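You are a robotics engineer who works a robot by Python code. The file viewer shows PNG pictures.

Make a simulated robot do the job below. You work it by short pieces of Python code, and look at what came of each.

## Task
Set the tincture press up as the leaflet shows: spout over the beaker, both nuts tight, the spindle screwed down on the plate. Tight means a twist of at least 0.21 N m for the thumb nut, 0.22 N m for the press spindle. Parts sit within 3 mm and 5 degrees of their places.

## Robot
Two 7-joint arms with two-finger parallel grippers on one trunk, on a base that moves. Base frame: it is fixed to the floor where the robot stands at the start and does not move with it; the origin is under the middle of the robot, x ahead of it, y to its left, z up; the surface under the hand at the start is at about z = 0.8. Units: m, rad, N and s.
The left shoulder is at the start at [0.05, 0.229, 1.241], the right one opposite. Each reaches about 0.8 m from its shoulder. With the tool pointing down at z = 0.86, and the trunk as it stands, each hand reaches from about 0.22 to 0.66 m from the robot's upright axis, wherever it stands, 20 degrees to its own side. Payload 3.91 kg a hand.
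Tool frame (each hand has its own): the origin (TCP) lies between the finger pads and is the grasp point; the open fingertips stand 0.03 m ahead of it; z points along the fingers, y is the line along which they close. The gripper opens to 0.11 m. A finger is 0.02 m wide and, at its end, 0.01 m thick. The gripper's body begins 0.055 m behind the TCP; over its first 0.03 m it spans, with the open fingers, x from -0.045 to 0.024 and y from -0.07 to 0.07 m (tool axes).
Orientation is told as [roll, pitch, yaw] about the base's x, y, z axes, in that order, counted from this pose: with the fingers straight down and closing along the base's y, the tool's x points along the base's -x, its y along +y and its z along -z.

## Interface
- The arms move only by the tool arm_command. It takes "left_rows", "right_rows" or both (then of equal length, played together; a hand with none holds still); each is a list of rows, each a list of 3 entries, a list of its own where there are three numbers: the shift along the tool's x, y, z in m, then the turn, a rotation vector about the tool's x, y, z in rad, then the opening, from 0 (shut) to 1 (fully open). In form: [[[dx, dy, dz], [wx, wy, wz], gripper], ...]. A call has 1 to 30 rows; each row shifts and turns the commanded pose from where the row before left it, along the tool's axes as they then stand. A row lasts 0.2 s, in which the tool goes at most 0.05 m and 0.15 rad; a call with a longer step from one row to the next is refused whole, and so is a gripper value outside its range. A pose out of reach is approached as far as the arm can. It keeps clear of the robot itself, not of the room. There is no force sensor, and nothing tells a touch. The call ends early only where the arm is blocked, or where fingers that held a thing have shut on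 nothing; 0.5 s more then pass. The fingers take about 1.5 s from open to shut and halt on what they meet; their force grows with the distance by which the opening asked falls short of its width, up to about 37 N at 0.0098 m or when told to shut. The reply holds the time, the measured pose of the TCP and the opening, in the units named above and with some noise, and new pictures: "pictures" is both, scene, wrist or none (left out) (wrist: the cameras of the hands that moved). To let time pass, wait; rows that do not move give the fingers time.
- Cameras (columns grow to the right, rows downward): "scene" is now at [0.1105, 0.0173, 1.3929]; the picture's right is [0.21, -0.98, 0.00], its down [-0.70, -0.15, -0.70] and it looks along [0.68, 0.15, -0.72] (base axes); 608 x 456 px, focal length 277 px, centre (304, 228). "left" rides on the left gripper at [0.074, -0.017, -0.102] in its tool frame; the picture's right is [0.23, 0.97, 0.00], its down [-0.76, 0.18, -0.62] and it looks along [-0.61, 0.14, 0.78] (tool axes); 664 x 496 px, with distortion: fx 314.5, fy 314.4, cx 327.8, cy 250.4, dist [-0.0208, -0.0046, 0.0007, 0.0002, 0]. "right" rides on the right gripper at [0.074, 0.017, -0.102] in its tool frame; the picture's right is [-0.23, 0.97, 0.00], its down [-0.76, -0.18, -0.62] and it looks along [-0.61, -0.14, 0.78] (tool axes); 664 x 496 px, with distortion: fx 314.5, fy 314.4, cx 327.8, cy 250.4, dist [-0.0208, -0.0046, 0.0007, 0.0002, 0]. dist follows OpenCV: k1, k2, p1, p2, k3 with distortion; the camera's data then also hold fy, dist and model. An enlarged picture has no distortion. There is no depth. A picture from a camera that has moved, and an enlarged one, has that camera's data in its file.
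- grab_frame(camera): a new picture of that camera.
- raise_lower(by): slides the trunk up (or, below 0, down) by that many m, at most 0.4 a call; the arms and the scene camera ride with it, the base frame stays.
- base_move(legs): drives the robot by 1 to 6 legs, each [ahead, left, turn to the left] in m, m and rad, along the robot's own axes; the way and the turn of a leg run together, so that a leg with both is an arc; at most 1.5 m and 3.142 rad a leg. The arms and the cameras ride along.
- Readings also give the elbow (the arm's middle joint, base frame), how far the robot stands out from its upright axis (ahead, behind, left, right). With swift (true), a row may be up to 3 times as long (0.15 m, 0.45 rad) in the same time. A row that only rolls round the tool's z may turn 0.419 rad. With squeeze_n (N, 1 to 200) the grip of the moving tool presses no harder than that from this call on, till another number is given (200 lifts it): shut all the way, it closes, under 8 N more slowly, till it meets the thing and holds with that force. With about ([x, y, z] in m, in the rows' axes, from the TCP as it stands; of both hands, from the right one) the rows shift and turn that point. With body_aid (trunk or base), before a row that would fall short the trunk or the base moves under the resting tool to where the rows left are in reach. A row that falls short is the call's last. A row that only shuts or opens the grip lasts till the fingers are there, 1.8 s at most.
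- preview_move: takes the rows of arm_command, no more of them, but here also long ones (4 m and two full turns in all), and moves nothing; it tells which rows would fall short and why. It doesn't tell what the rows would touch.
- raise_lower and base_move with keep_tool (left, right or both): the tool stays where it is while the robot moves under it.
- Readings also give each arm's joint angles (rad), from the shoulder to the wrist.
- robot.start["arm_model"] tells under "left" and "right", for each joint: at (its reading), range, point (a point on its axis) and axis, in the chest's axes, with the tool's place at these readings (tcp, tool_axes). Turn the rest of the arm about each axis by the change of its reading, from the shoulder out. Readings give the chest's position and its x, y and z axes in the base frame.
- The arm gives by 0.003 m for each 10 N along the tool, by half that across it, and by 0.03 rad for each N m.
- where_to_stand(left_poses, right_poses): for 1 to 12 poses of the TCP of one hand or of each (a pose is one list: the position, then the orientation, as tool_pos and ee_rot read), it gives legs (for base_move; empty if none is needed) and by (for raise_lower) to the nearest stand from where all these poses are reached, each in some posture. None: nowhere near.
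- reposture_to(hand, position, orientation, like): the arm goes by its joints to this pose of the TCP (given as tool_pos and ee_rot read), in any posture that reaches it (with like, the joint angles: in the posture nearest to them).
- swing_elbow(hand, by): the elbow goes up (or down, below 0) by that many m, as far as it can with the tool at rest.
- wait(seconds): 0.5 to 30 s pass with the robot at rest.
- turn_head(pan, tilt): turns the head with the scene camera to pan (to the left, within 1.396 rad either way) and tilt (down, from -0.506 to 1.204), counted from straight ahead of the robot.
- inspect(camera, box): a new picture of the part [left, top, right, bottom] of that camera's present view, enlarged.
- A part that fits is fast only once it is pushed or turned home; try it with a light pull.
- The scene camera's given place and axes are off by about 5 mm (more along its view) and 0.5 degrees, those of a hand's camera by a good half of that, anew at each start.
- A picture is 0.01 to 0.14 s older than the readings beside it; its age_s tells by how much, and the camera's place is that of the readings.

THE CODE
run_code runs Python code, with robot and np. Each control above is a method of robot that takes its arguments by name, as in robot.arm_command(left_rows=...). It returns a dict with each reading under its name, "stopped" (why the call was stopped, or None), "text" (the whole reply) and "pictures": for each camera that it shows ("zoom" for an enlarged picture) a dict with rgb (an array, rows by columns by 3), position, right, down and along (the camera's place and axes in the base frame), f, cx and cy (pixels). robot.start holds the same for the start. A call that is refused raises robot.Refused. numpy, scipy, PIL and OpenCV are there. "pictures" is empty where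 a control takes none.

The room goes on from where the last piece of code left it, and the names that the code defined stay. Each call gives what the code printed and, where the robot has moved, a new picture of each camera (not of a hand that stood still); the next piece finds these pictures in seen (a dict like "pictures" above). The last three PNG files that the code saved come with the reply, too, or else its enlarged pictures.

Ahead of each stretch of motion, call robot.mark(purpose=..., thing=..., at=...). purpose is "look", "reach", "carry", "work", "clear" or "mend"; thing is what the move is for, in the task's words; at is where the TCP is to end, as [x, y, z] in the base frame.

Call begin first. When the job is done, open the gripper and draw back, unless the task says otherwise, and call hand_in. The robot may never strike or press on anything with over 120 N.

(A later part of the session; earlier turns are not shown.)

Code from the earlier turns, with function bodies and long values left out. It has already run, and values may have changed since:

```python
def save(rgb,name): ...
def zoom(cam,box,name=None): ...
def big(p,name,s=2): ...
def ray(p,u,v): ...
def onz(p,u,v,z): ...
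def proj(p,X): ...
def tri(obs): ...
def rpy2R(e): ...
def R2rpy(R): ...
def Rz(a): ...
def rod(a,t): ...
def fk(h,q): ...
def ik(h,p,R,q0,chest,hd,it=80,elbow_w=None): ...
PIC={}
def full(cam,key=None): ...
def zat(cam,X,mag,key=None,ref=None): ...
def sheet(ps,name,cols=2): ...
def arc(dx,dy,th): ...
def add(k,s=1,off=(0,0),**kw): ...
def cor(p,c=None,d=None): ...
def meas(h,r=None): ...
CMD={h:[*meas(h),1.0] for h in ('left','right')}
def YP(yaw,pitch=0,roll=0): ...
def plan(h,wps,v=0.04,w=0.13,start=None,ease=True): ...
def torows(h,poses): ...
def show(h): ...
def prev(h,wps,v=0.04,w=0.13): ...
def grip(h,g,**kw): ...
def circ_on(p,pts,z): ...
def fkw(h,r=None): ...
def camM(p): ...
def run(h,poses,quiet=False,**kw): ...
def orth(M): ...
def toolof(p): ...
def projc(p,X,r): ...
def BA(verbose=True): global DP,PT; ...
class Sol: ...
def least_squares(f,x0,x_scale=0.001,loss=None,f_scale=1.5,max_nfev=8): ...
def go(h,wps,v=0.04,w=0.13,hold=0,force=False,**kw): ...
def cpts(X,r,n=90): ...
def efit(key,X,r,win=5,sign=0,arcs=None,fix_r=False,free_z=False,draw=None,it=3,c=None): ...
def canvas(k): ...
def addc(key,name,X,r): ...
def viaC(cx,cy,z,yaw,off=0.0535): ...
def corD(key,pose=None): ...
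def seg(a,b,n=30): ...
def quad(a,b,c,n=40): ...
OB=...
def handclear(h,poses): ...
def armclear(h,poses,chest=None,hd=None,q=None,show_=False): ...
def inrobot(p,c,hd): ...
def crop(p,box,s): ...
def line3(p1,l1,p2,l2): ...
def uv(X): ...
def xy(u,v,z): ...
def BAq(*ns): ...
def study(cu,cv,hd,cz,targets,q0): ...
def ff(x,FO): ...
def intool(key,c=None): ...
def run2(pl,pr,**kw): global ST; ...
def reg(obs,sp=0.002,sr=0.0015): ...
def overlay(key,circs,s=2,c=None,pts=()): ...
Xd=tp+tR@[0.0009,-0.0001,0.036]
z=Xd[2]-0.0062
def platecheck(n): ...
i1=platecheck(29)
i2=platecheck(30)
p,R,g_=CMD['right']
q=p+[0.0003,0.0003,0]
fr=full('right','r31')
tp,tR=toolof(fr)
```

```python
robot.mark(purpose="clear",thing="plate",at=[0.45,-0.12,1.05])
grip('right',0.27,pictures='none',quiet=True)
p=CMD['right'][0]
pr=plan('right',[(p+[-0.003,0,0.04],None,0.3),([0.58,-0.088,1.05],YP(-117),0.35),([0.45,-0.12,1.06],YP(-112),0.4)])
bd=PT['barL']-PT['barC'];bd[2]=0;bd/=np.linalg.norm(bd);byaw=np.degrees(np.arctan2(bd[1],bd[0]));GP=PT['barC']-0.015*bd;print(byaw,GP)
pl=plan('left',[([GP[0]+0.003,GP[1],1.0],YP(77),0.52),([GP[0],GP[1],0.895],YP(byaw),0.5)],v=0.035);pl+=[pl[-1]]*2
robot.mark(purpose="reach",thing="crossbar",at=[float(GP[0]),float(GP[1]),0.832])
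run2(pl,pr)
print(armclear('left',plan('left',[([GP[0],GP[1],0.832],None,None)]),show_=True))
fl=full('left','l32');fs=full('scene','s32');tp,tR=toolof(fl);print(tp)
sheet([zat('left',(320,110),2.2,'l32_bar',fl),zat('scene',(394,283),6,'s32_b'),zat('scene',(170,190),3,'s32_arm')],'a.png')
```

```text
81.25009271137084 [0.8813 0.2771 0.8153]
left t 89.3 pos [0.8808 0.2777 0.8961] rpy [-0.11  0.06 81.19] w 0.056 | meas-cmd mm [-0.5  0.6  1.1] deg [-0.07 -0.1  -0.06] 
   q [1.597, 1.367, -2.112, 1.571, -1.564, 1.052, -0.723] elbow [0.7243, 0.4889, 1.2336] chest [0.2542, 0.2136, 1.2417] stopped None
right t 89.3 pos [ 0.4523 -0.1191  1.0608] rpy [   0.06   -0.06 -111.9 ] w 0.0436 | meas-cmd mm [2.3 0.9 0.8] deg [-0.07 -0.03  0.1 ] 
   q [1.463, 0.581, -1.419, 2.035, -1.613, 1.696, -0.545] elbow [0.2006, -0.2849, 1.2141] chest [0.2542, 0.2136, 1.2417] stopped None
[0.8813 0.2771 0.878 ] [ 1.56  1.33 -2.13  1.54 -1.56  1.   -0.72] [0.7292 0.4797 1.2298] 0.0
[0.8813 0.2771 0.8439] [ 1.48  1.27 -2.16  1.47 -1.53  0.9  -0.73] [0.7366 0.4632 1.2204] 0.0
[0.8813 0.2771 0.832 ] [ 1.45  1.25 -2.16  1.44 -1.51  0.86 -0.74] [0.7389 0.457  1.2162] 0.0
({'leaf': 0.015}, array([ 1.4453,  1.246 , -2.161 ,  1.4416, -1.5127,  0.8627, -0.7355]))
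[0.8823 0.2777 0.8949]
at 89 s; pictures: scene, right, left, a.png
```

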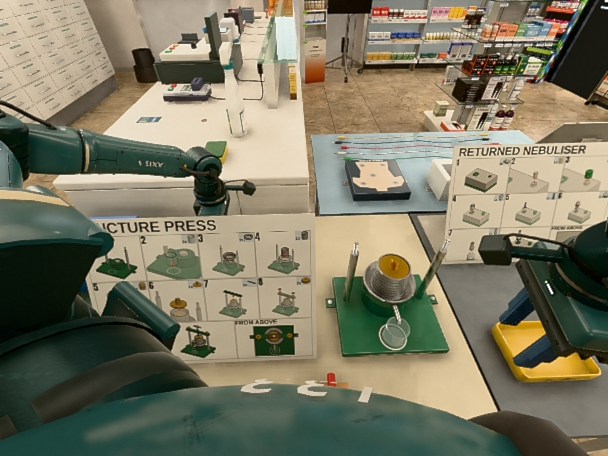

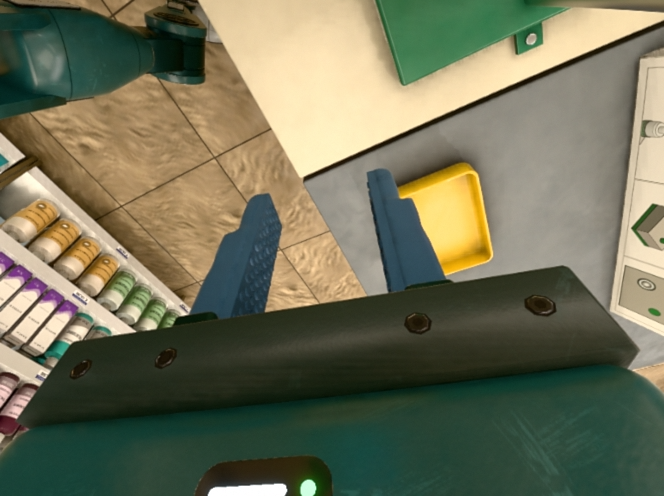

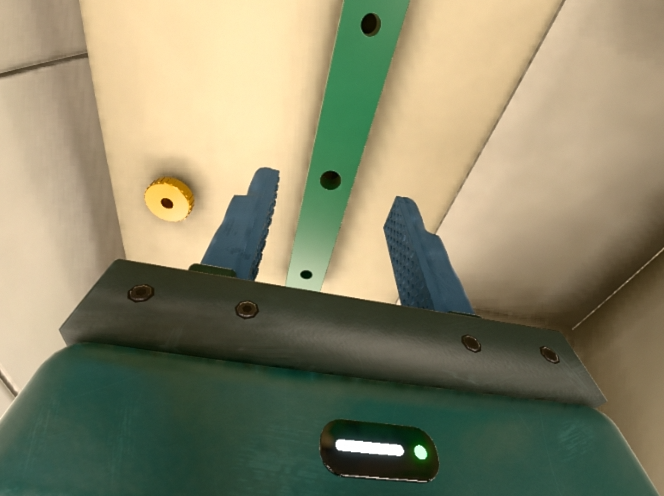

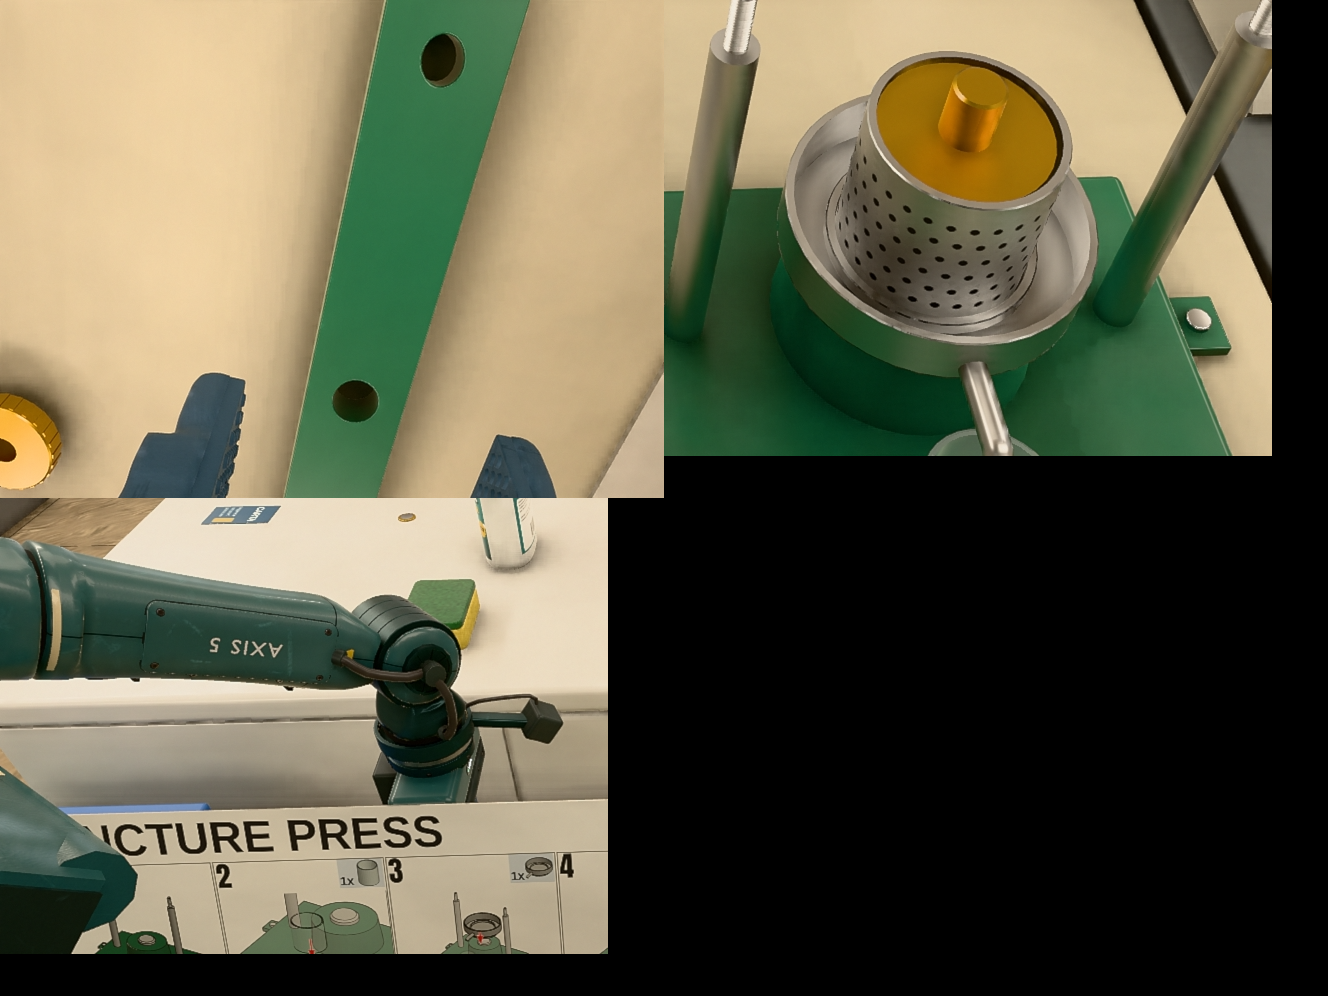

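```python
zat('left',(306,274),6,'l32_barL',fl);zat('left',(168,200),6,'l32_nut2',fl)
c=cor(PIC['l32_bar']);hR=onz(c,443,60,0.8153);hC=onz(c,355.5,401,0.8153);hL=onz(cor(fl),306.3,274.5,0.8153)
D=[canvas('l32_bar'),canvas('l32_barL')]
hR,r1=efit('l32_bar',hR,0.0049,4,draw=D[0]);hC,r2=efit('l32_bar',hC,0.0068,4,draw=D[0]);hL,r3=efit('l32_barL',hL,0.0049,6,draw=D[1])
print(np.linalg.norm(hR-hC),np.linalg.norm(hL-hC),np.degrees(np.arctan2(*(hL-hR)[1::-1])),np.degrees(R2rpy(tR)))
g=hC-0.015*bd;d=g-tp;print(d)
p=CMD['left'][0];assert np.abs(d[:2]).max()<0.004
go('left',[([p[0]+d[0],p[1]+d[1],0.8335],None,0.42)],v=0.025,hold=1,pictures='none')
grip('left',0,squeeze_n=200,pictures='none')
fl=full('left','l33');tp,tR=toolof(fl);print(tp)
D+=[zat('left',(350,130),1.8,'l33_bar',fl),zat('scene',(170,190),3,'s33_arm')];zat('left',(380,40),6,'l33_R',fl);zat('left',(325,245),6,'l33_C',fl)
sheet(D,'a.png')
```

```text
l32_bar [0.8702 0.2069 0.8153] r 0.00488 inl 173 / 180
l32_bar [0.8831 0.2908 0.8153] r 0.00679 inl 180 / 180
l32_barL [0.896  0.3746 0.8153] r 0.00512 inl 164 / 180
0.08486689167387271 0.08481035377633228 81.25432906174072 [-0.0645  0.2282 81.1766]
[-0.0015 -0.0017 -0.0796]
left t 90.5 pos [0.8795 0.2761 0.8314] rpy [ 0.    0.17 81.3 ] w 0.0479 | meas-cmd mm [-0.3  0.8 -2.1] deg [-0.17  0.03  0.05] 
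   q [1.429, 1.251, -2.135, 1.449, -1.524, 0.869, -0.73] elbow [0.739, 0.4567, 1.2159] chest [0.2542, 0.2137, 1.2417] stopped None
   fk-cmd mm [ 0.1 -0.  -0.8] deg [-0.21 -0.   -0.07]
left t 91.2 pos [0.8806 0.2742 0.8331] rpy [ 0.    0.17 81.19] w 0.0296 | meas-cmd mm [ 0.8 -1.1 -0.4] deg [-0.17  0.03 -0.06] 
   q [1.429, 1.251, -2.135, 1.449, -1.524, 0.871, -0.73] elbow [0.739, 0.4567, 1.2159] chest [0.2541, 0.2136, 1.2417] stopped None
   fk-cmd mm [-0.2  0.2 -0.8] deg [-0.11  0.06 -0.08]
[0.8799 0.2748 0.8337]
at 91 s; pictures: scene, left, a.png
```

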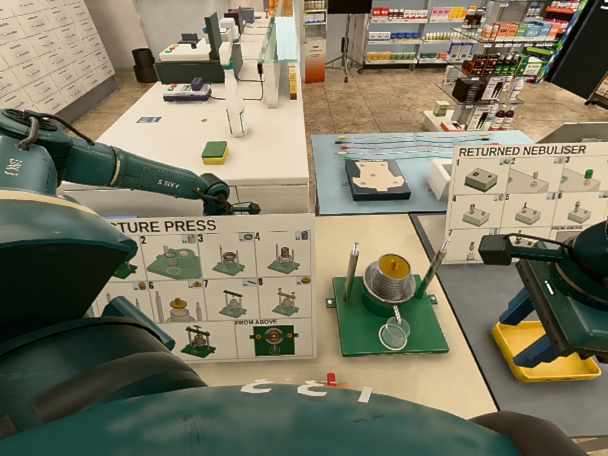

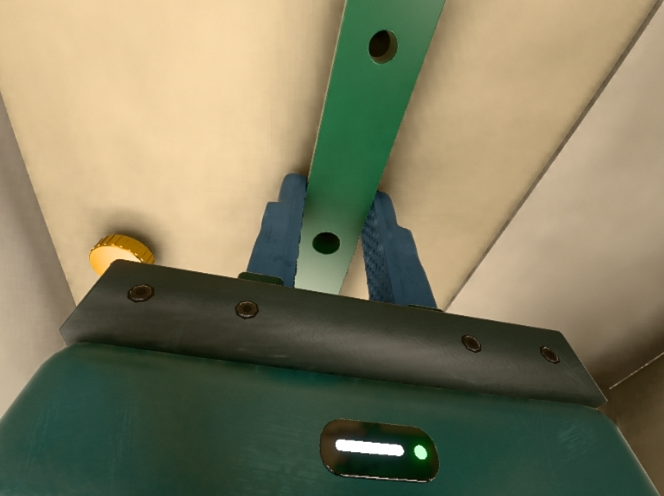

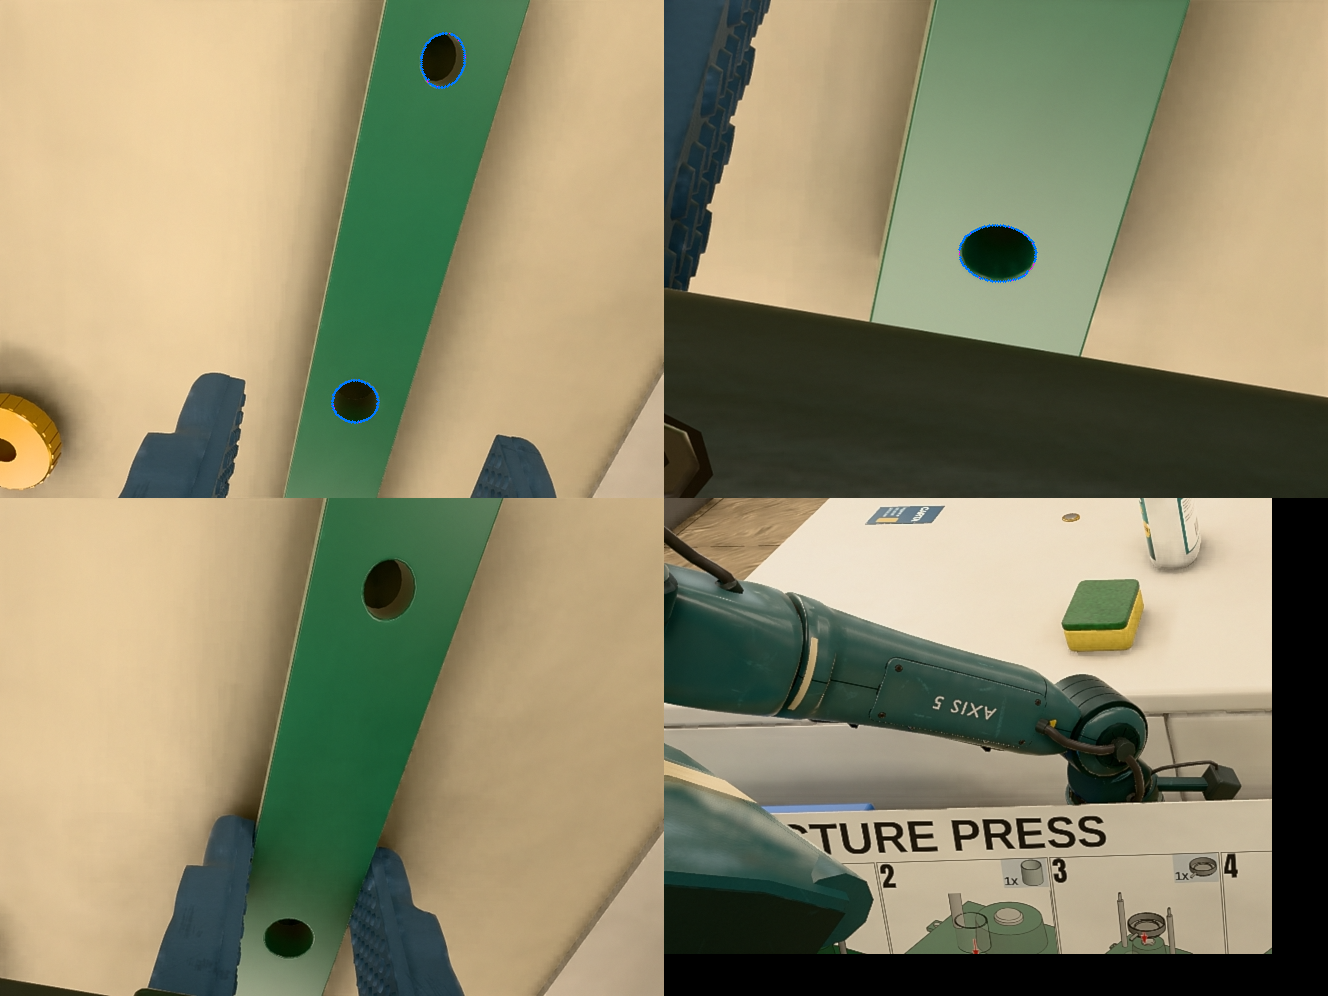

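```python
def barintool(n,fl):
    tp,tR=toolof(fl);c=cor(fl)
    a,_=efit('l%d_R'%n,onz(c,383,46.5,tp[2]-0.018),0.00488,8,free_z=False);b,_=efit('l%d_C'%n,onz(c,326,243,tp[2]-0.018),0.0068,8)
    return tR.T@(a-tp),tR.T@(b-tp),np.linalg.norm(a-b)
hRt,hCt,dd=barintool(33,fl);print(hRt,hCt,dd)
pd=PT['studL']-PT['studR'];pyaw=np.degrees(np.arctan2(pd[1],pd[0]));print(pyaw)
Rb=YP(pyaw);T_=PT['boss']-Rb@[hCt[0],hCt[1],0];T_[2]=1.054
p=CMD['left'][0]
W=[(p+[0,-0.008,0.07],None,None),(xy(0.145,0.14,1.03),None,None),(xy(0.09,0.0,1.075),Rb,None),(T_+[0.004,0,0.016],Rb,None),(T_,Rb,None)]
ps=plan('left',W,0.005);print(handclear('left',[(a,b,0.3) for a,b,g in ps]),armclear('left',plan('left',W)))
print({n:round(min(np.linalg.norm((a+seg([0.089,0,.026],[-0.12,0,.026],40)@R.T)[:,None]-OB[n][0][None],axis=2).min() for a,R,g in ps[::2]),3) for n in ('leaf','studL','studR')})
robot.mark(purpose="carry",thing="crossbar",at=[float(T_[0]),float(T_[1]),1.019])
go('left',W,v=0.035,hold=3)
fl=full('left','l34');fs=full('scene','s34');tp,tR=toolof(fl);print(tp)
D=[zat('left',(380,40),6,'l34_R',fl),zat('left',(325,245),6,'l34_C',fl),zat('scene',PT['studL'],6,'s34_L',fs),zat('scene',PT['studR']-[0,0,0.05],6,'s34_R',fs)]
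sheet(D,'a.png');print(barintool(34,fl))
```

```text
l33_R [0.8694 0.208  0.8157] r 0.00489 inl 146 / 180
l33_C [0.8825 0.2924 0.8157] r 0.00711 inl 124 / 180
[0.0676 0.0002 0.0183] [-0.0179  0.0001  0.0179] 0.08546045040679565
80.3259502767936
{'leaf': (0.055, 0), 'postR': (0.059, 4), 'studR': (0.051, 4)} ({'leaf': 0.021}, array([ 1.7819,  0.3905, -1.8622,  1.5116, -1.3599,  1.377 ,  0.1337]))
{'leaf': np.float64(0.056), 'studL': np.float64(0.016), 'studR': np.float64(0.016)}
left t 95.7 pos [ 0.658  -0.0863  1.0539] rpy [-0.06  0.29 80.27] w 0.0296 | meas-cmd mm [ 1.1  1.9 -0.1] deg [-0.29 -0.01 -0.05] 
   q [1.761, 0.408, -1.831, 1.529, -1.389, 1.393, 0.141] elbow [0.7269, 0.2047, 1.2885] chest [0.2534, 0.2126, 1.2404] stopped None
   fk-cmd mm [-0.5  1.9 -1.8] deg [-0.26 -0.06 -0.19]
[ 0.6581 -0.0866  1.0537]
l34_R [ 0.6465 -0.1534  1.0357] r 0.00506 inl 154 / 180
l34_C [ 0.661  -0.0693  1.0357] r 0.00692 inl 144 / 180
(array([ 0.0678, -0.    ,  0.0182]), array([-0.0176,  0.0002,  0.0179]), np.float64(0.08540004050414399))
at 96 s; pictures: scene, left, a.png
```

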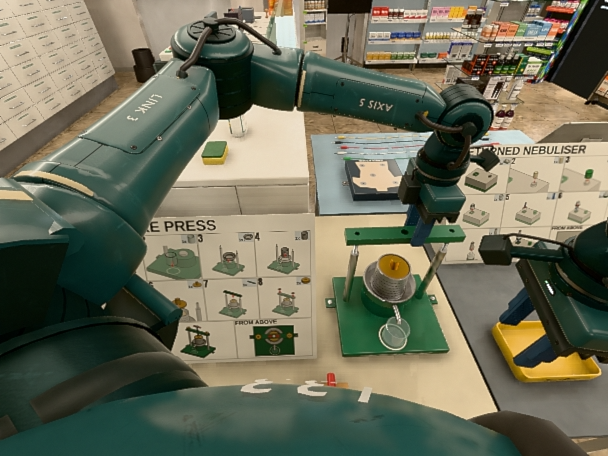

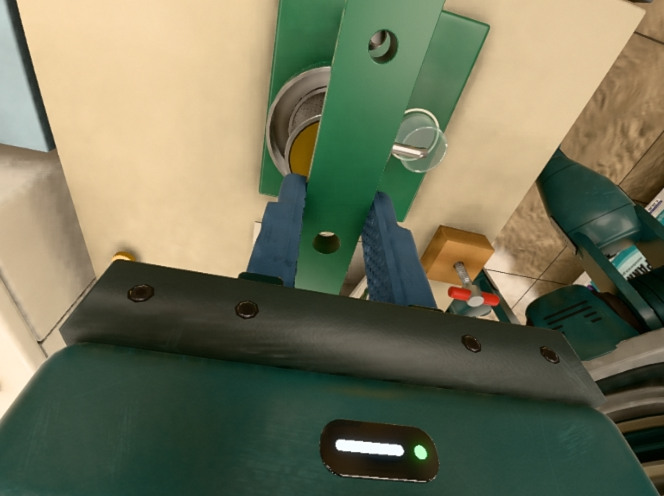

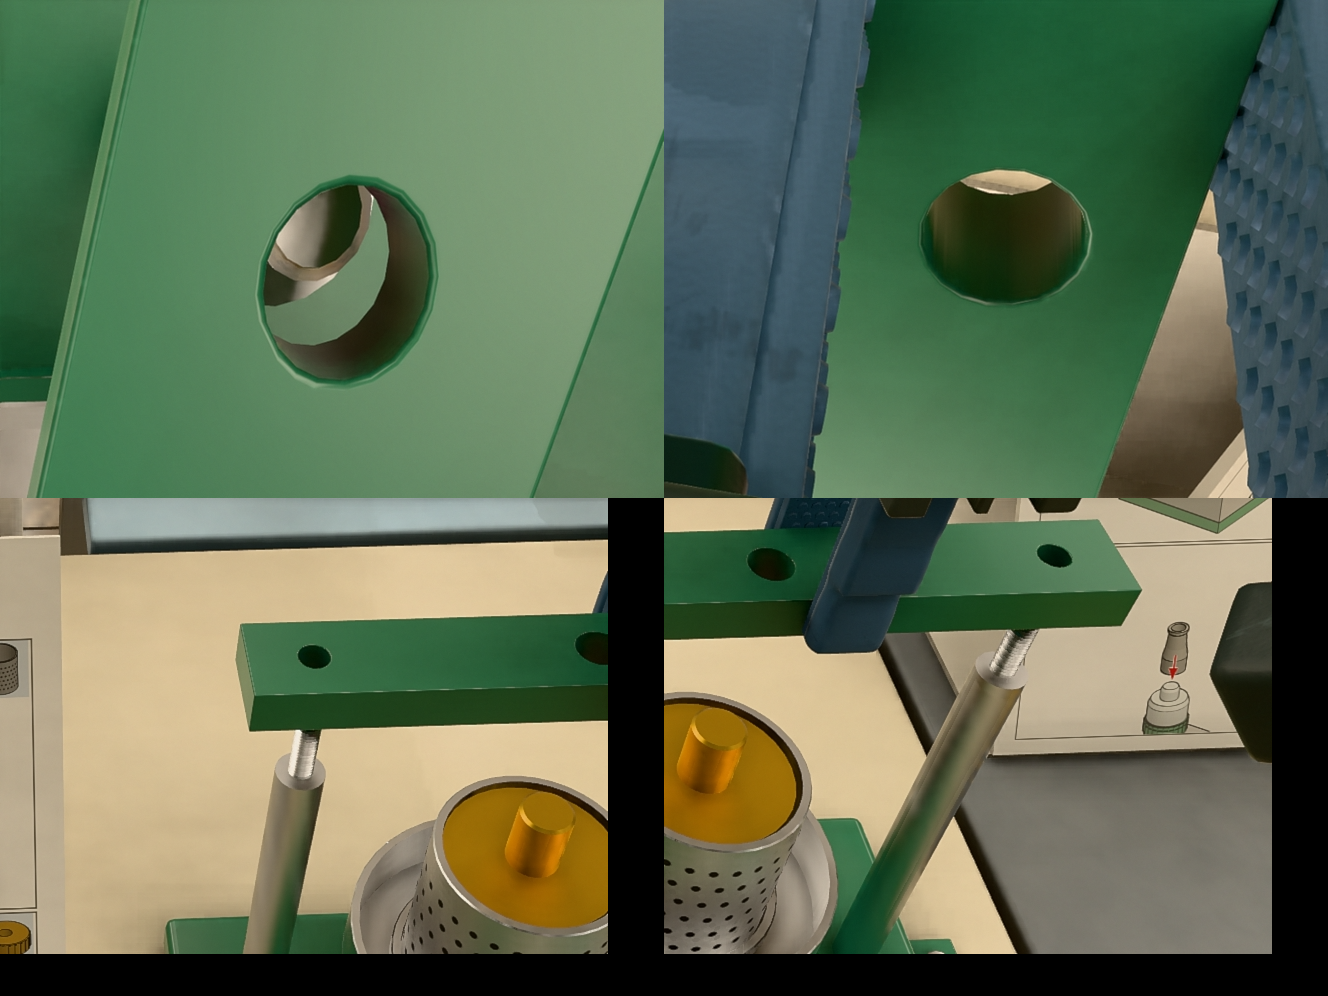

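```python
c=cor(PIC['l34_R']);g=circ_on(c,[(361,200),(356,235),(335,260),(310,268),(285,258),(275,240)],1.0132);print(g)
sR,_=efit('l34_R',g[0],g[1],3,arcs=[(340,150)])
hR=tp+tR@[0.0678,0,0.0182];hC=tp+tR@[-0.0174,0.0002,0.0179];print('wrist studR-holeR',sR-hR,'bottom',sR-(hR+tR[:,2]*0.016))
print('bottom hole',circ_on(c,[(388,255),(379,293),(358,323),(332,340),(302,344),(384,222)],hR[2]-0.016))
reg([('s34_L','shL',300.5,774-498),('s34_R','shR',1002-664,669-498)])
a,b=corD('s34_L'),corD('s34_R')
for z in (hR[2]-0.001,hR[2],hR[2]+0.001):
    L_,R__=onz(a,314.5,657-498,z),onz(b,1054.5-664,556-498,z);print(z,'scene L',(PT['studL']-L_)[:2],'R',(PT['studR']-R__)[:2],np.linalg.norm(L_-R__),np.degrees(np.arctan2(*(L_-R__)[1::-1])))
sheet([zat('left',(268,110),3,'l34_e1',fl),zat('left',(440,120),2.4,'l34_e2',fl),zat('left',(474,295),6,'l34_sp',fl)],'a.png');print(proj(cor(PIC['l34_sp']),PT['sp']))
```

```text
(array([ 0.6458, -0.1554,  1.0132]), np.float64(0.003038536634226448), np.float64(2.8967848030306675e-05))
l34_R [ 0.6458 -0.1553  1.0132] r 0.00299 inl 86 / 86
wrist studR-holeR [-0.0007 -0.0019 -0.0225] bottom [-0.0007 -0.0019 -0.0065]
bottom hole (array([ 0.6463, -0.1532,  1.0197]), np.float64(0.004668469623818677), np.float64(3.274975174016635e-06))
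reg [ 0.     -0.0004  0.0006  0.0001  0.0001  0.0016] [ 0.1 -1.4 -0.1  1.4]
1.0347402607951146 scene L [-0.0032 -0.0009] R [-0.0023 -0.    ] 0.17084770176217096 80.09956508364371
1.0357402607951145 scene L [-0.0023 -0.0013] R [-0.0015 -0.001 ] 0.17036652259768484 80.09956508364374
1.0367402607951144 scene L [-0.0014 -0.0018] R [-0.0007 -0.0019] 0.16988534343319867 80.09956508364372
[[342.6332 291.5371]]
at 96 s; pictures: a.png
```

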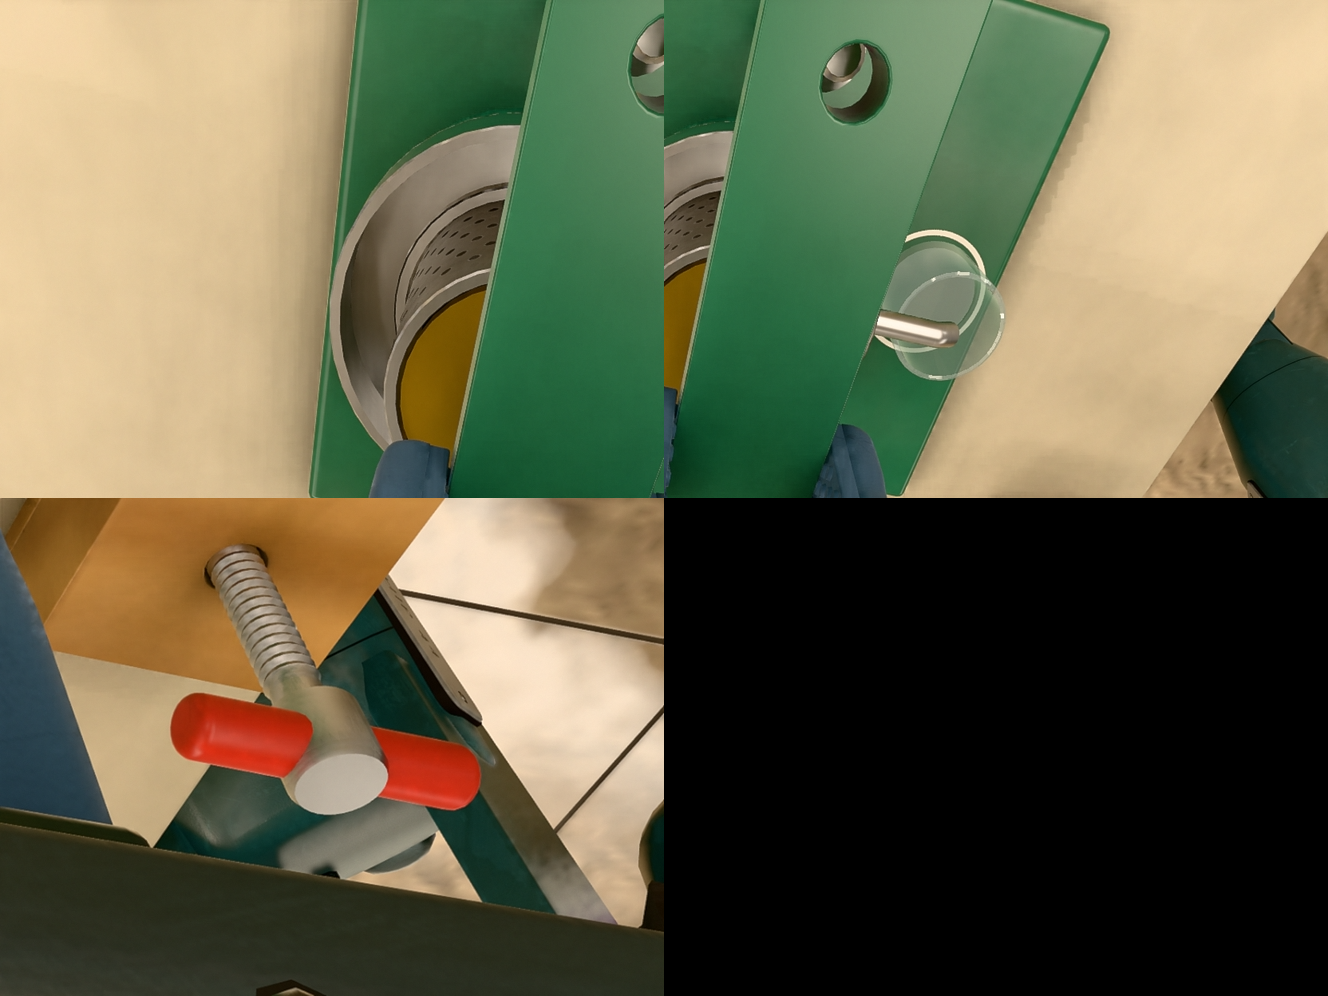

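```python
c=cor(PIC['l34_e1']);e_=onz(c,309.5,490,0.81)-onz(c,358,0,0.81);print('base edge',np.degrees(np.arctan2(e_[1],e_[0])),'bar',np.degrees(np.arctan2(*(hC-hR)[1::-1])))
p,R,_=CMD['left'];R2=Rz(np.radians(0.2))@R;q=p+R@[0.0678,0,0]-R2@[0.0678,0,0]+[-0.0006,-0.002,0]
run('left',[(q-[0,0,0.003],R2,0)]+[(q-[0,0,0.005],R2,0)]*4,pictures='none')
def barcheck(n):
    global fl,fs
    fl=full('left','l%d'%n);fs=full('scene','s%d'%n);tp,tR=toolof(fl);print(tp)
    zat('left',(380,40),6,'l%d_R'%n,fl);zat('scene',(355,250),6,'s%d_L'%n,fs);zat('scene',(440,250),6,'s%d_R'%n,fs)
    hR=tp+tR@[0.0678,0,0.0182];X=[hR[0],hR[1],1.0132]
    sheet([overlay('l%d_R'%n,[(X,0.003)],1),PIC['s%d_L'%n],PIC['s%d_R'%n]],'a.png');return hR
hR=barcheck(35)
```

```text
base edge 80.43660450630722 bar 80.2008624902195
left t 96.8 pos [ 0.6569 -0.0888  1.0485] rpy [-0.17 -0.11 80.67] w 0.0296 | meas-cmd mm [ 0.9  1.3 -0.5] deg [ 0.08 -0.19  0.15] 
   q [1.752, 0.396, -1.834, 1.517, -1.393, 1.391, 0.15] elbow [0.7313, 0.2002, 1.2896] chest [0.2534, 0.2126, 1.2403] stopped None
   fk-cmd mm [-0.9  1.5 -1.5] deg [ 0.02 -0.11  0.1 ]
[ 0.6567 -0.0876  1.048 ]
at 97 s; pictures: scene, left, a.png
```

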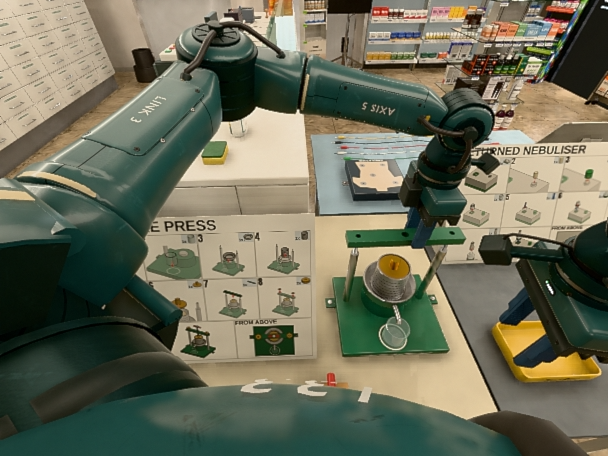

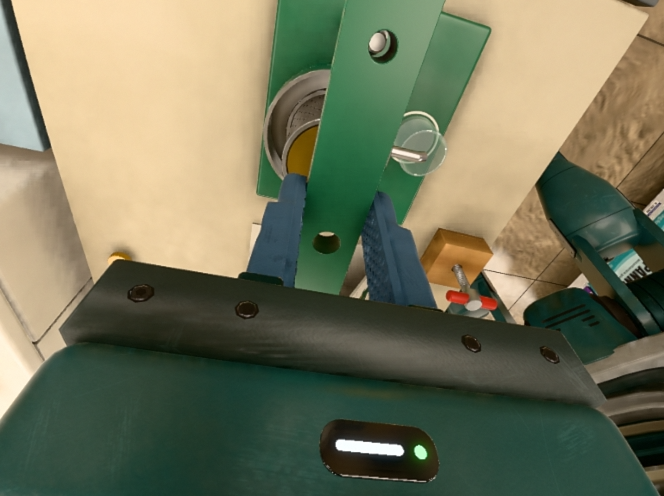

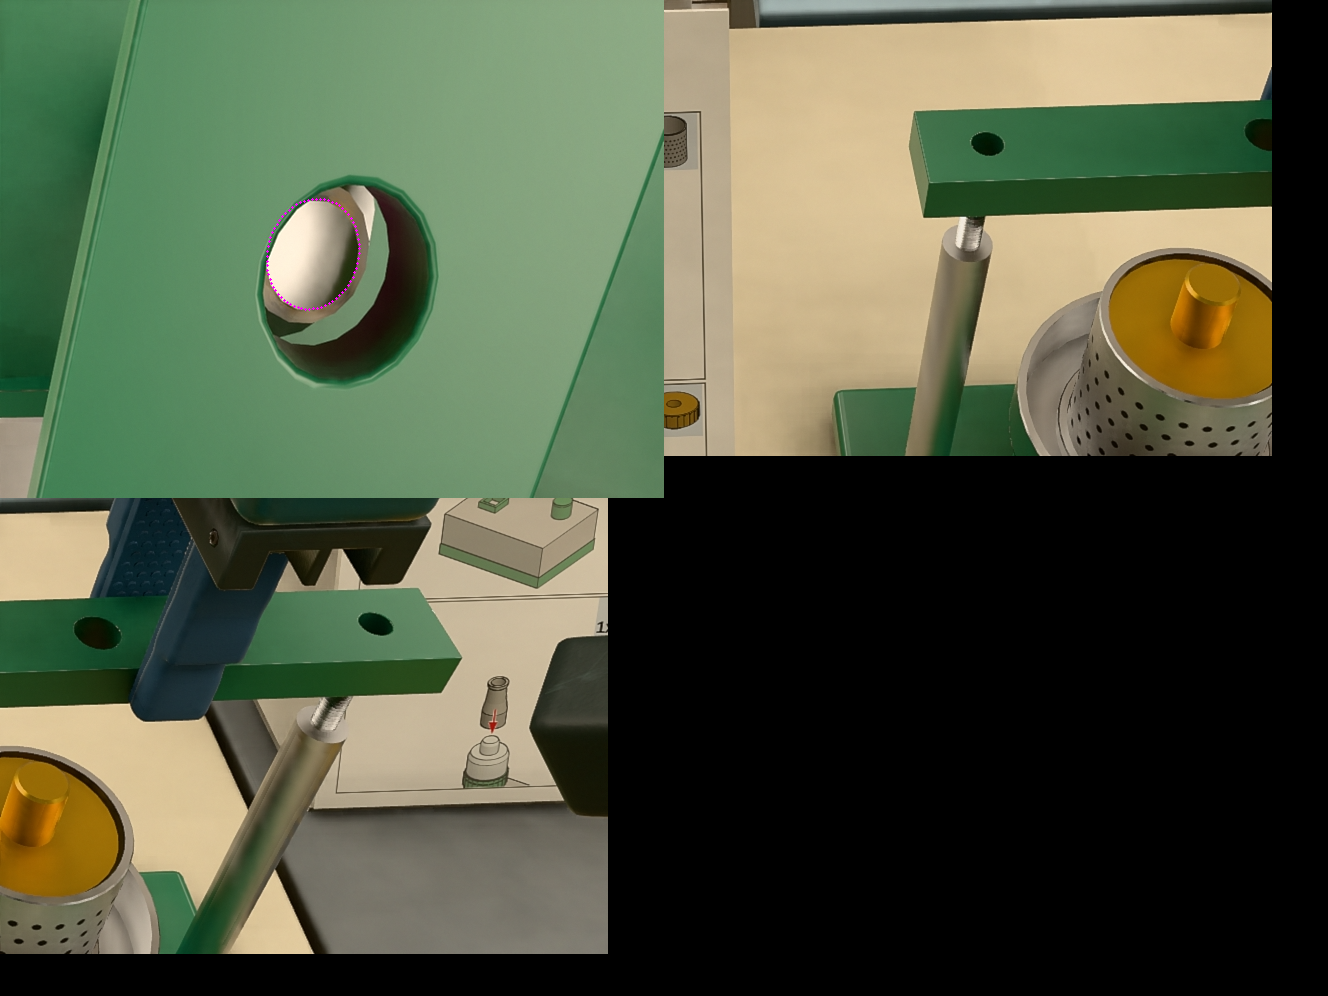

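```python
reg([('s35_L','shL',967-664,244),('s35_R','shR',322.5,723-498)])
a,b=corD('s35_L'),corD('s35_R')
for z in (hR[2]+0.001,hR[2]+0.002,hR[2]+0.0015):
    L_,R__=onz(a,987.5-664,143.5,z),onz(b,376,623.5-498,z);print(z,'scene L',(PT['studL']-L_)[:2],'R',(PT['studR']-R__)[:2],np.degrees(np.arctan2(*(L_-R__)[1::-1])))
e=((PT['studL']-L_)-(PT['studR']-R__))[:2];assert np.linalg.norm(e)<0.0008
p,R,_=CMD['left']
run('left',[(p-[0,0,dz],R,0) for dz in (0.0015,0.003,0.005,0.008)],pictures='none')
hR=barcheck(36)
```

```text
reg [ 0.0002  0.0001  0.0006 -0.     -0.      0.0008] [ 0.1 -0.7 -0.1  0.7]
1.0307682297275937 scene L [-0.0003  0.0007] R [-0.0003  0.0007] 80.33174973075614
1.0317682297275939 scene L [0.0006 0.0003] R [ 0.0005 -0.0002] 80.33174973075609
1.031268229727594 scene L [0.0001 0.0005] R [0.0001 0.0003] 80.3317497307561
left t 98.1 pos [ 0.6574 -0.0889  1.0401] rpy [-0.29  0.   80.67] w 0.0296 | meas-cmd mm [ 1.4  1.2 -0.9] deg [-0.05 -0.28  0.15] 
   q [1.738, 0.396, -1.841, 1.517, -1.405, 1.377, 0.152] elbow [0.7301, 0.1975, 1.2862] chest [0.2534, 0.2127, 1.2404] stopped None
   fk-cmd mm [-0.5  1.9 -1.7] deg [-0.02 -0.1   0.15]
[ 0.6571 -0.088   1.0423]
at 98 s; pictures: scene, left, a.png
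```

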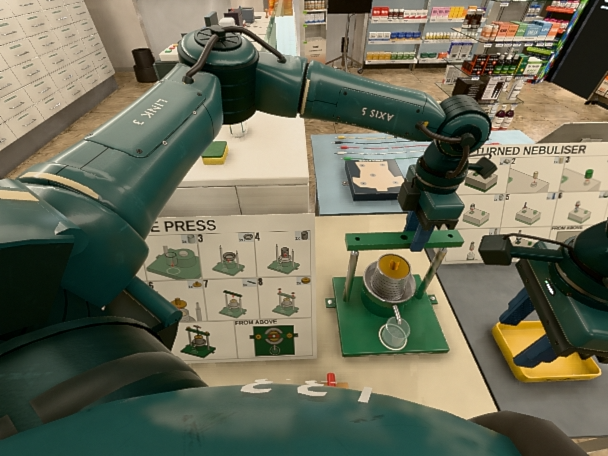

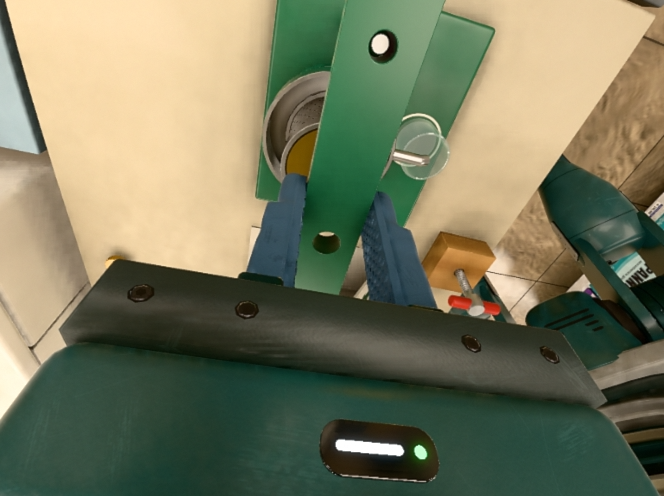

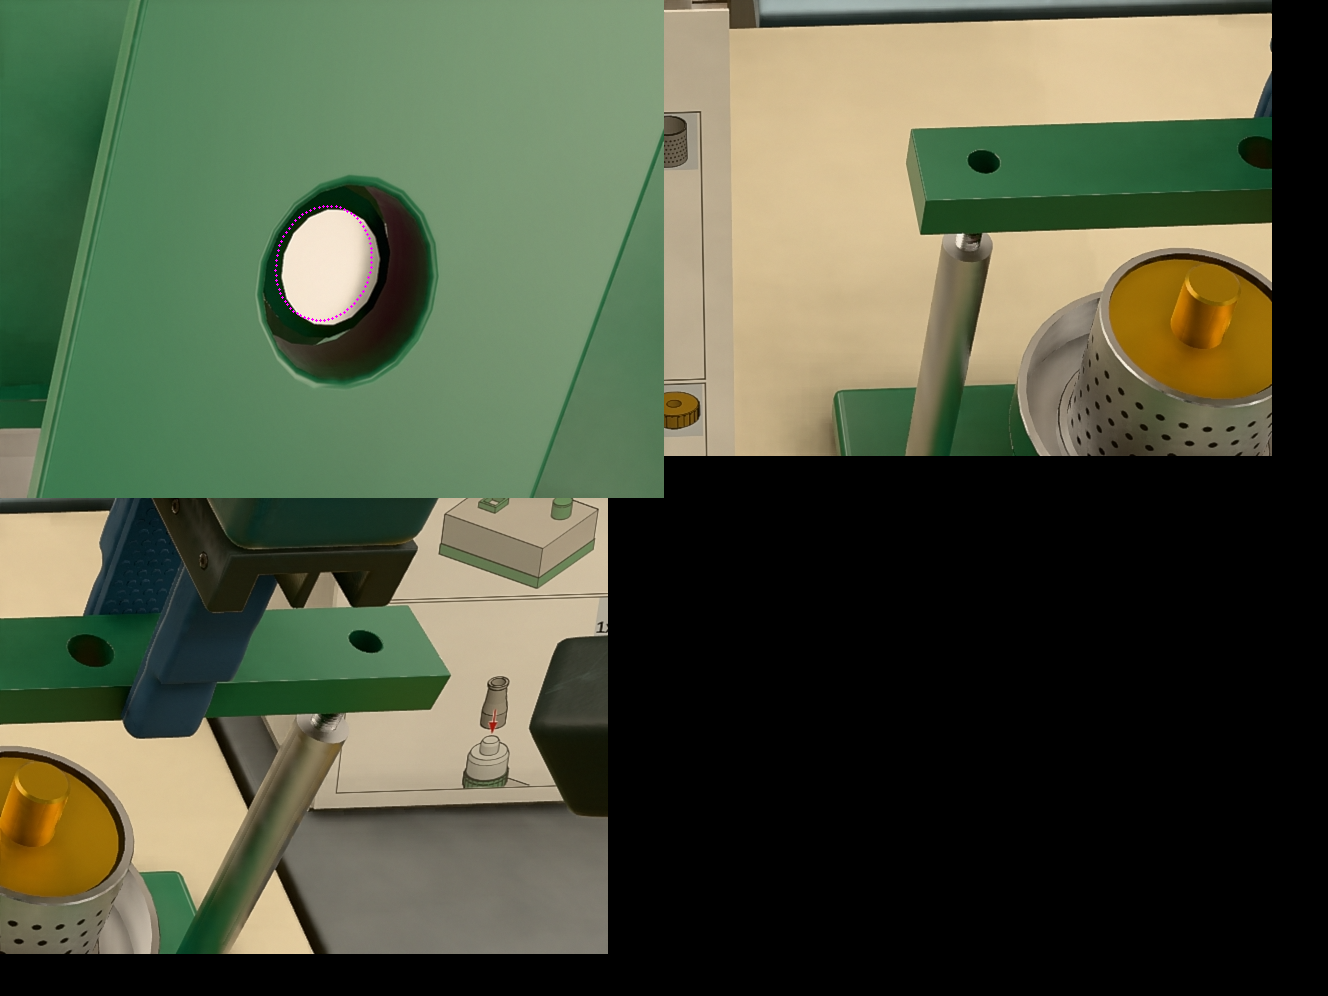

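```python
p,R,_=CMD['left']
run('left',[(p-[0,0,dz],R,0) for dz in (0.005,0.011,0.017,0.021,0.023)],pictures='none')
hR=barcheck(37)
c=cor(PIC['l22_nut1']);c=corD('l22_nut1')
print('nut top flat',circ_on(c,[(215,215),(380,85),(555,300),(435,442)],PT['nut1'][2]),'hole',circ_on(c,[(337,262),(378,220),(438,285),(400,327)],PT['nut1'][2]))
X=onz(c,387.5,273.5,PT['nut1'][2])
for dz in (0.008,0.010,0.012,0.014,0.016): print(dz,[round(float(np.linalg.norm((onz(c,u,v,X[2]-dz)-X)[:2])),4) for u,v in ((392,226),(408,262),(437,283))],[round(float(np.linalg.norm((onz(c,u,v,X[2]-dz)-X)[:2])),4) for u,v in ((465,78),(505,110),(540,142))])
print([round(float(np.linalg.norm((onz(c,u,v,X[2]-0.001)-X)[:2])),4) for u,v in ((442,450),(210,232))])
```

```text
left t 99.4 pos [ 0.6576 -0.0899  1.0187] rpy [-0.17 -0.06 80.56] w 0.0296 | meas-cmd mm [1.6 0.2 0.7] deg [ 0.03 -0.18  0.03] 
   q [1.7, 0.387, -1.859, 1.506, -1.435, 1.344, 0.154] elbow [0.7273, 0.1943, 1.2741] chest [0.2534, 0.2128, 1.2403] stopped None
   fk-cmd mm [-0.4  1.  -1. ] deg [ 0.08 -0.15  0.14]
[ 0.6586 -0.0897  1.0184]
nut top flat (array([0.9522, 0.1533, 0.8159]), np.float64(0.014436619642227942), np.float64(6.759465130462575e-05)) hole (array([0.9524, 0.1533, 0.8159]), np.float64(0.004298030028388784), np.float64(1.8793452235828265e-05))
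0.008 [0.0027, 0.0012, 0.003] [0.0157, 0.0154, 0.0158]
0.01 [0.0029, 0.0021, 0.0032] [0.0151, 0.0148, 0.0151]
0.012 [0.0033, 0.0029, 0.0036] [0.0146, 0.0142, 0.0144]
0.014 [0.0039, 0.0038, 0.0041] [0.014, 0.0135, 0.0138]
0.016 [0.0046, 0.0046, 0.0047] [0.0135, 0.0129, 0.0131]
[0.0154, 0.0152]
at 99 s; pictures: scene, left, a.png
```

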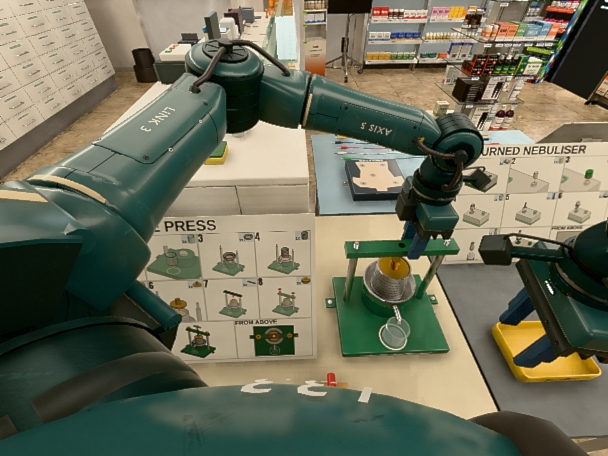

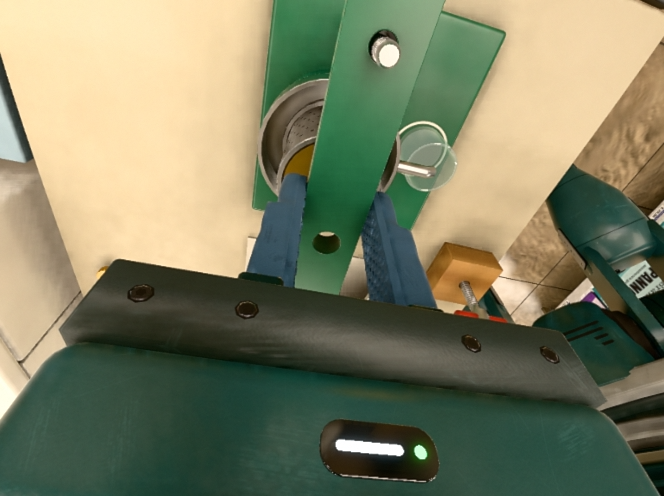

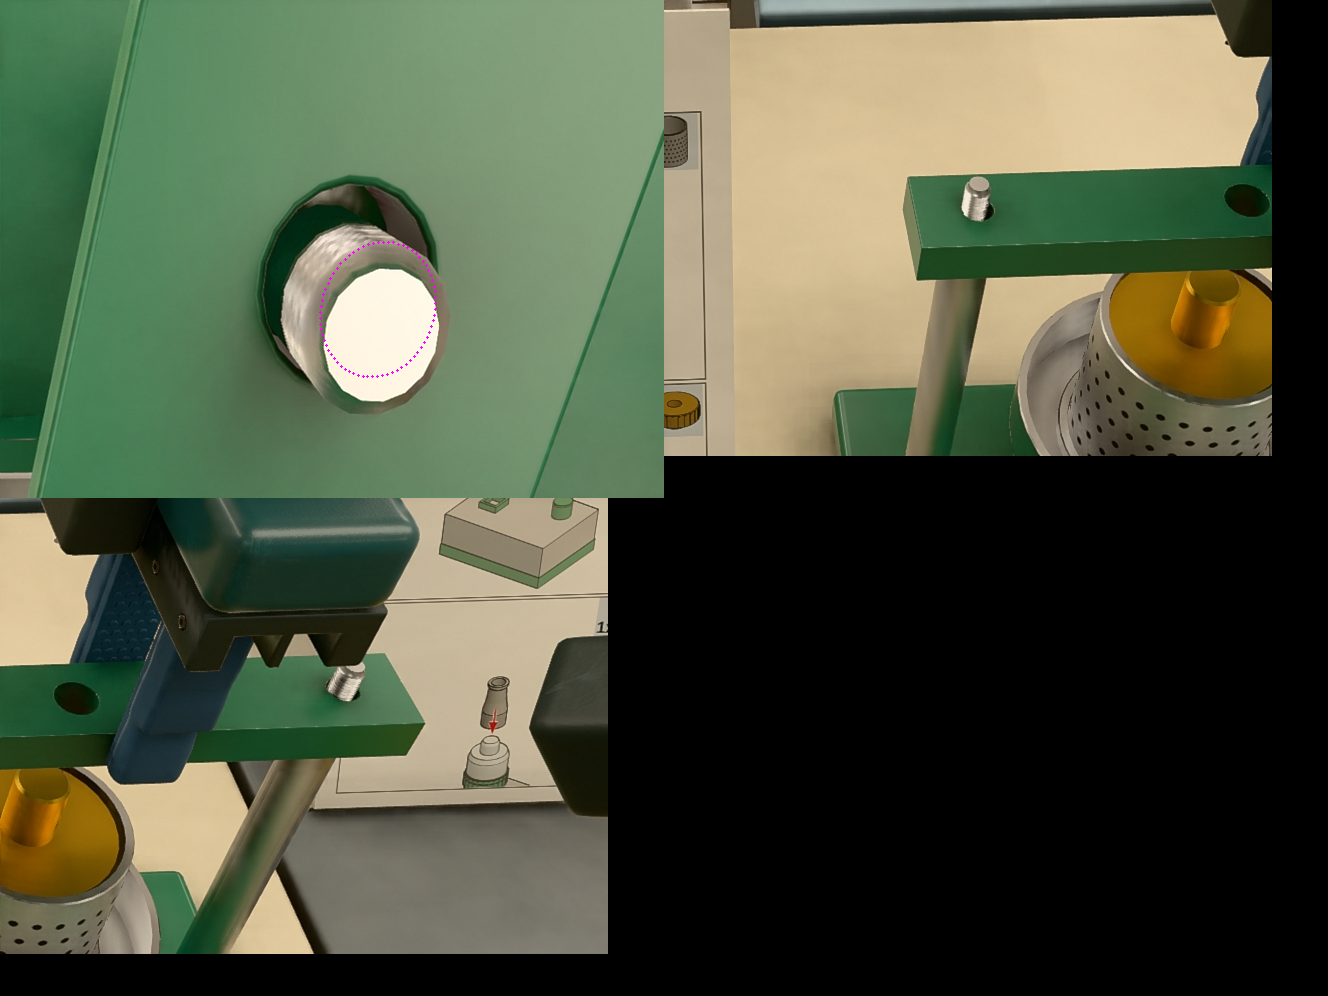

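```python
p=CMD['left'][0];N1=PT['nut1']
W=[(p+[0.004,0.002,0.035],YP(87),0.45),([0.80,-0.02,1.04],YP(165),0.45),([0.915,0.11,0.96],YP(236),0.45),([N1[0],N1[1],0.875],YP(260.35),0.45)]
ps=plan('left',W+[([N1[0],N1[1],0.834],None,None)],0.04,0.145);print(len(ps),handclear('left',ps),armclear('left',ps))
robot.mark(purpose="clear",thing="crossbar",at=[0.66,-0.088,1.055])
grip('left',0.43,pictures='none',quiet=True)
robot.mark(purpose="reach",thing="thumb nut",at=[float(N1[0]),float(N1[1]),0.834])
go('left',W,w=0.145,hold=2)
fl=full('left','l38');fs=full('scene','s38');tp,tR=toolof(fl);print(tp)
zat('left',N1,5,'l38_nut',fl);D=[canvas('l38_nut')]
Xn,rn=efit('l38_nut',N1,0.0043,14,draw=D[0],sign=1);Xo,_=efit('l38_nut',Xn,0.01444,3,draw=D[0],sign=-1,free_z=True);print(Xn-tp,Xo-tp)
D+=[zat('scene',(400,275),4,'s38_a',fs)];sheet(D,'a.png')
```

```text
25 {'postR': (0.049, 4), 'studR': (0.048, 4), 'counter': (0.019, 1)} ({'leaf': 0.04, 'counter': 0.078}, array([ 1.3499,  0.7887, -2.0547,  0.8305, -1.2254,  0.9994,  2.1825]))
left t 106.0 pos [0.9539 0.1536 0.875 ] rpy [  0.23  -0.11 -99.69] w 0.0511 | meas-cmd mm [1.5 0.3 0. ] deg [-0.15 -0.21 -0.04] 
   q [1.468, 0.855, -2.091, 0.955, -1.257, 1.047, 2.239] elbow [0.7622, 0.3351, 1.2063] chest [0.2532, 0.2121, 1.2404] stopped None
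   fk-cmd mm [ 0.7  0.3 -0.6] deg [-0.08 -0.19  0.05]
[0.954  0.1528 0.875 ]
l38_nut [0.9526 0.1521 0.8159] r 0.00432 inl 180 / 180
l38_nut [0.9526 0.1521 0.8156] r 0.01444 inl 141 / 180
[-0.0014 -0.0007 -0.0591] [-0.0014 -0.0007 -0.0593]
at 106 s; pictures: scene, left, a.png
```

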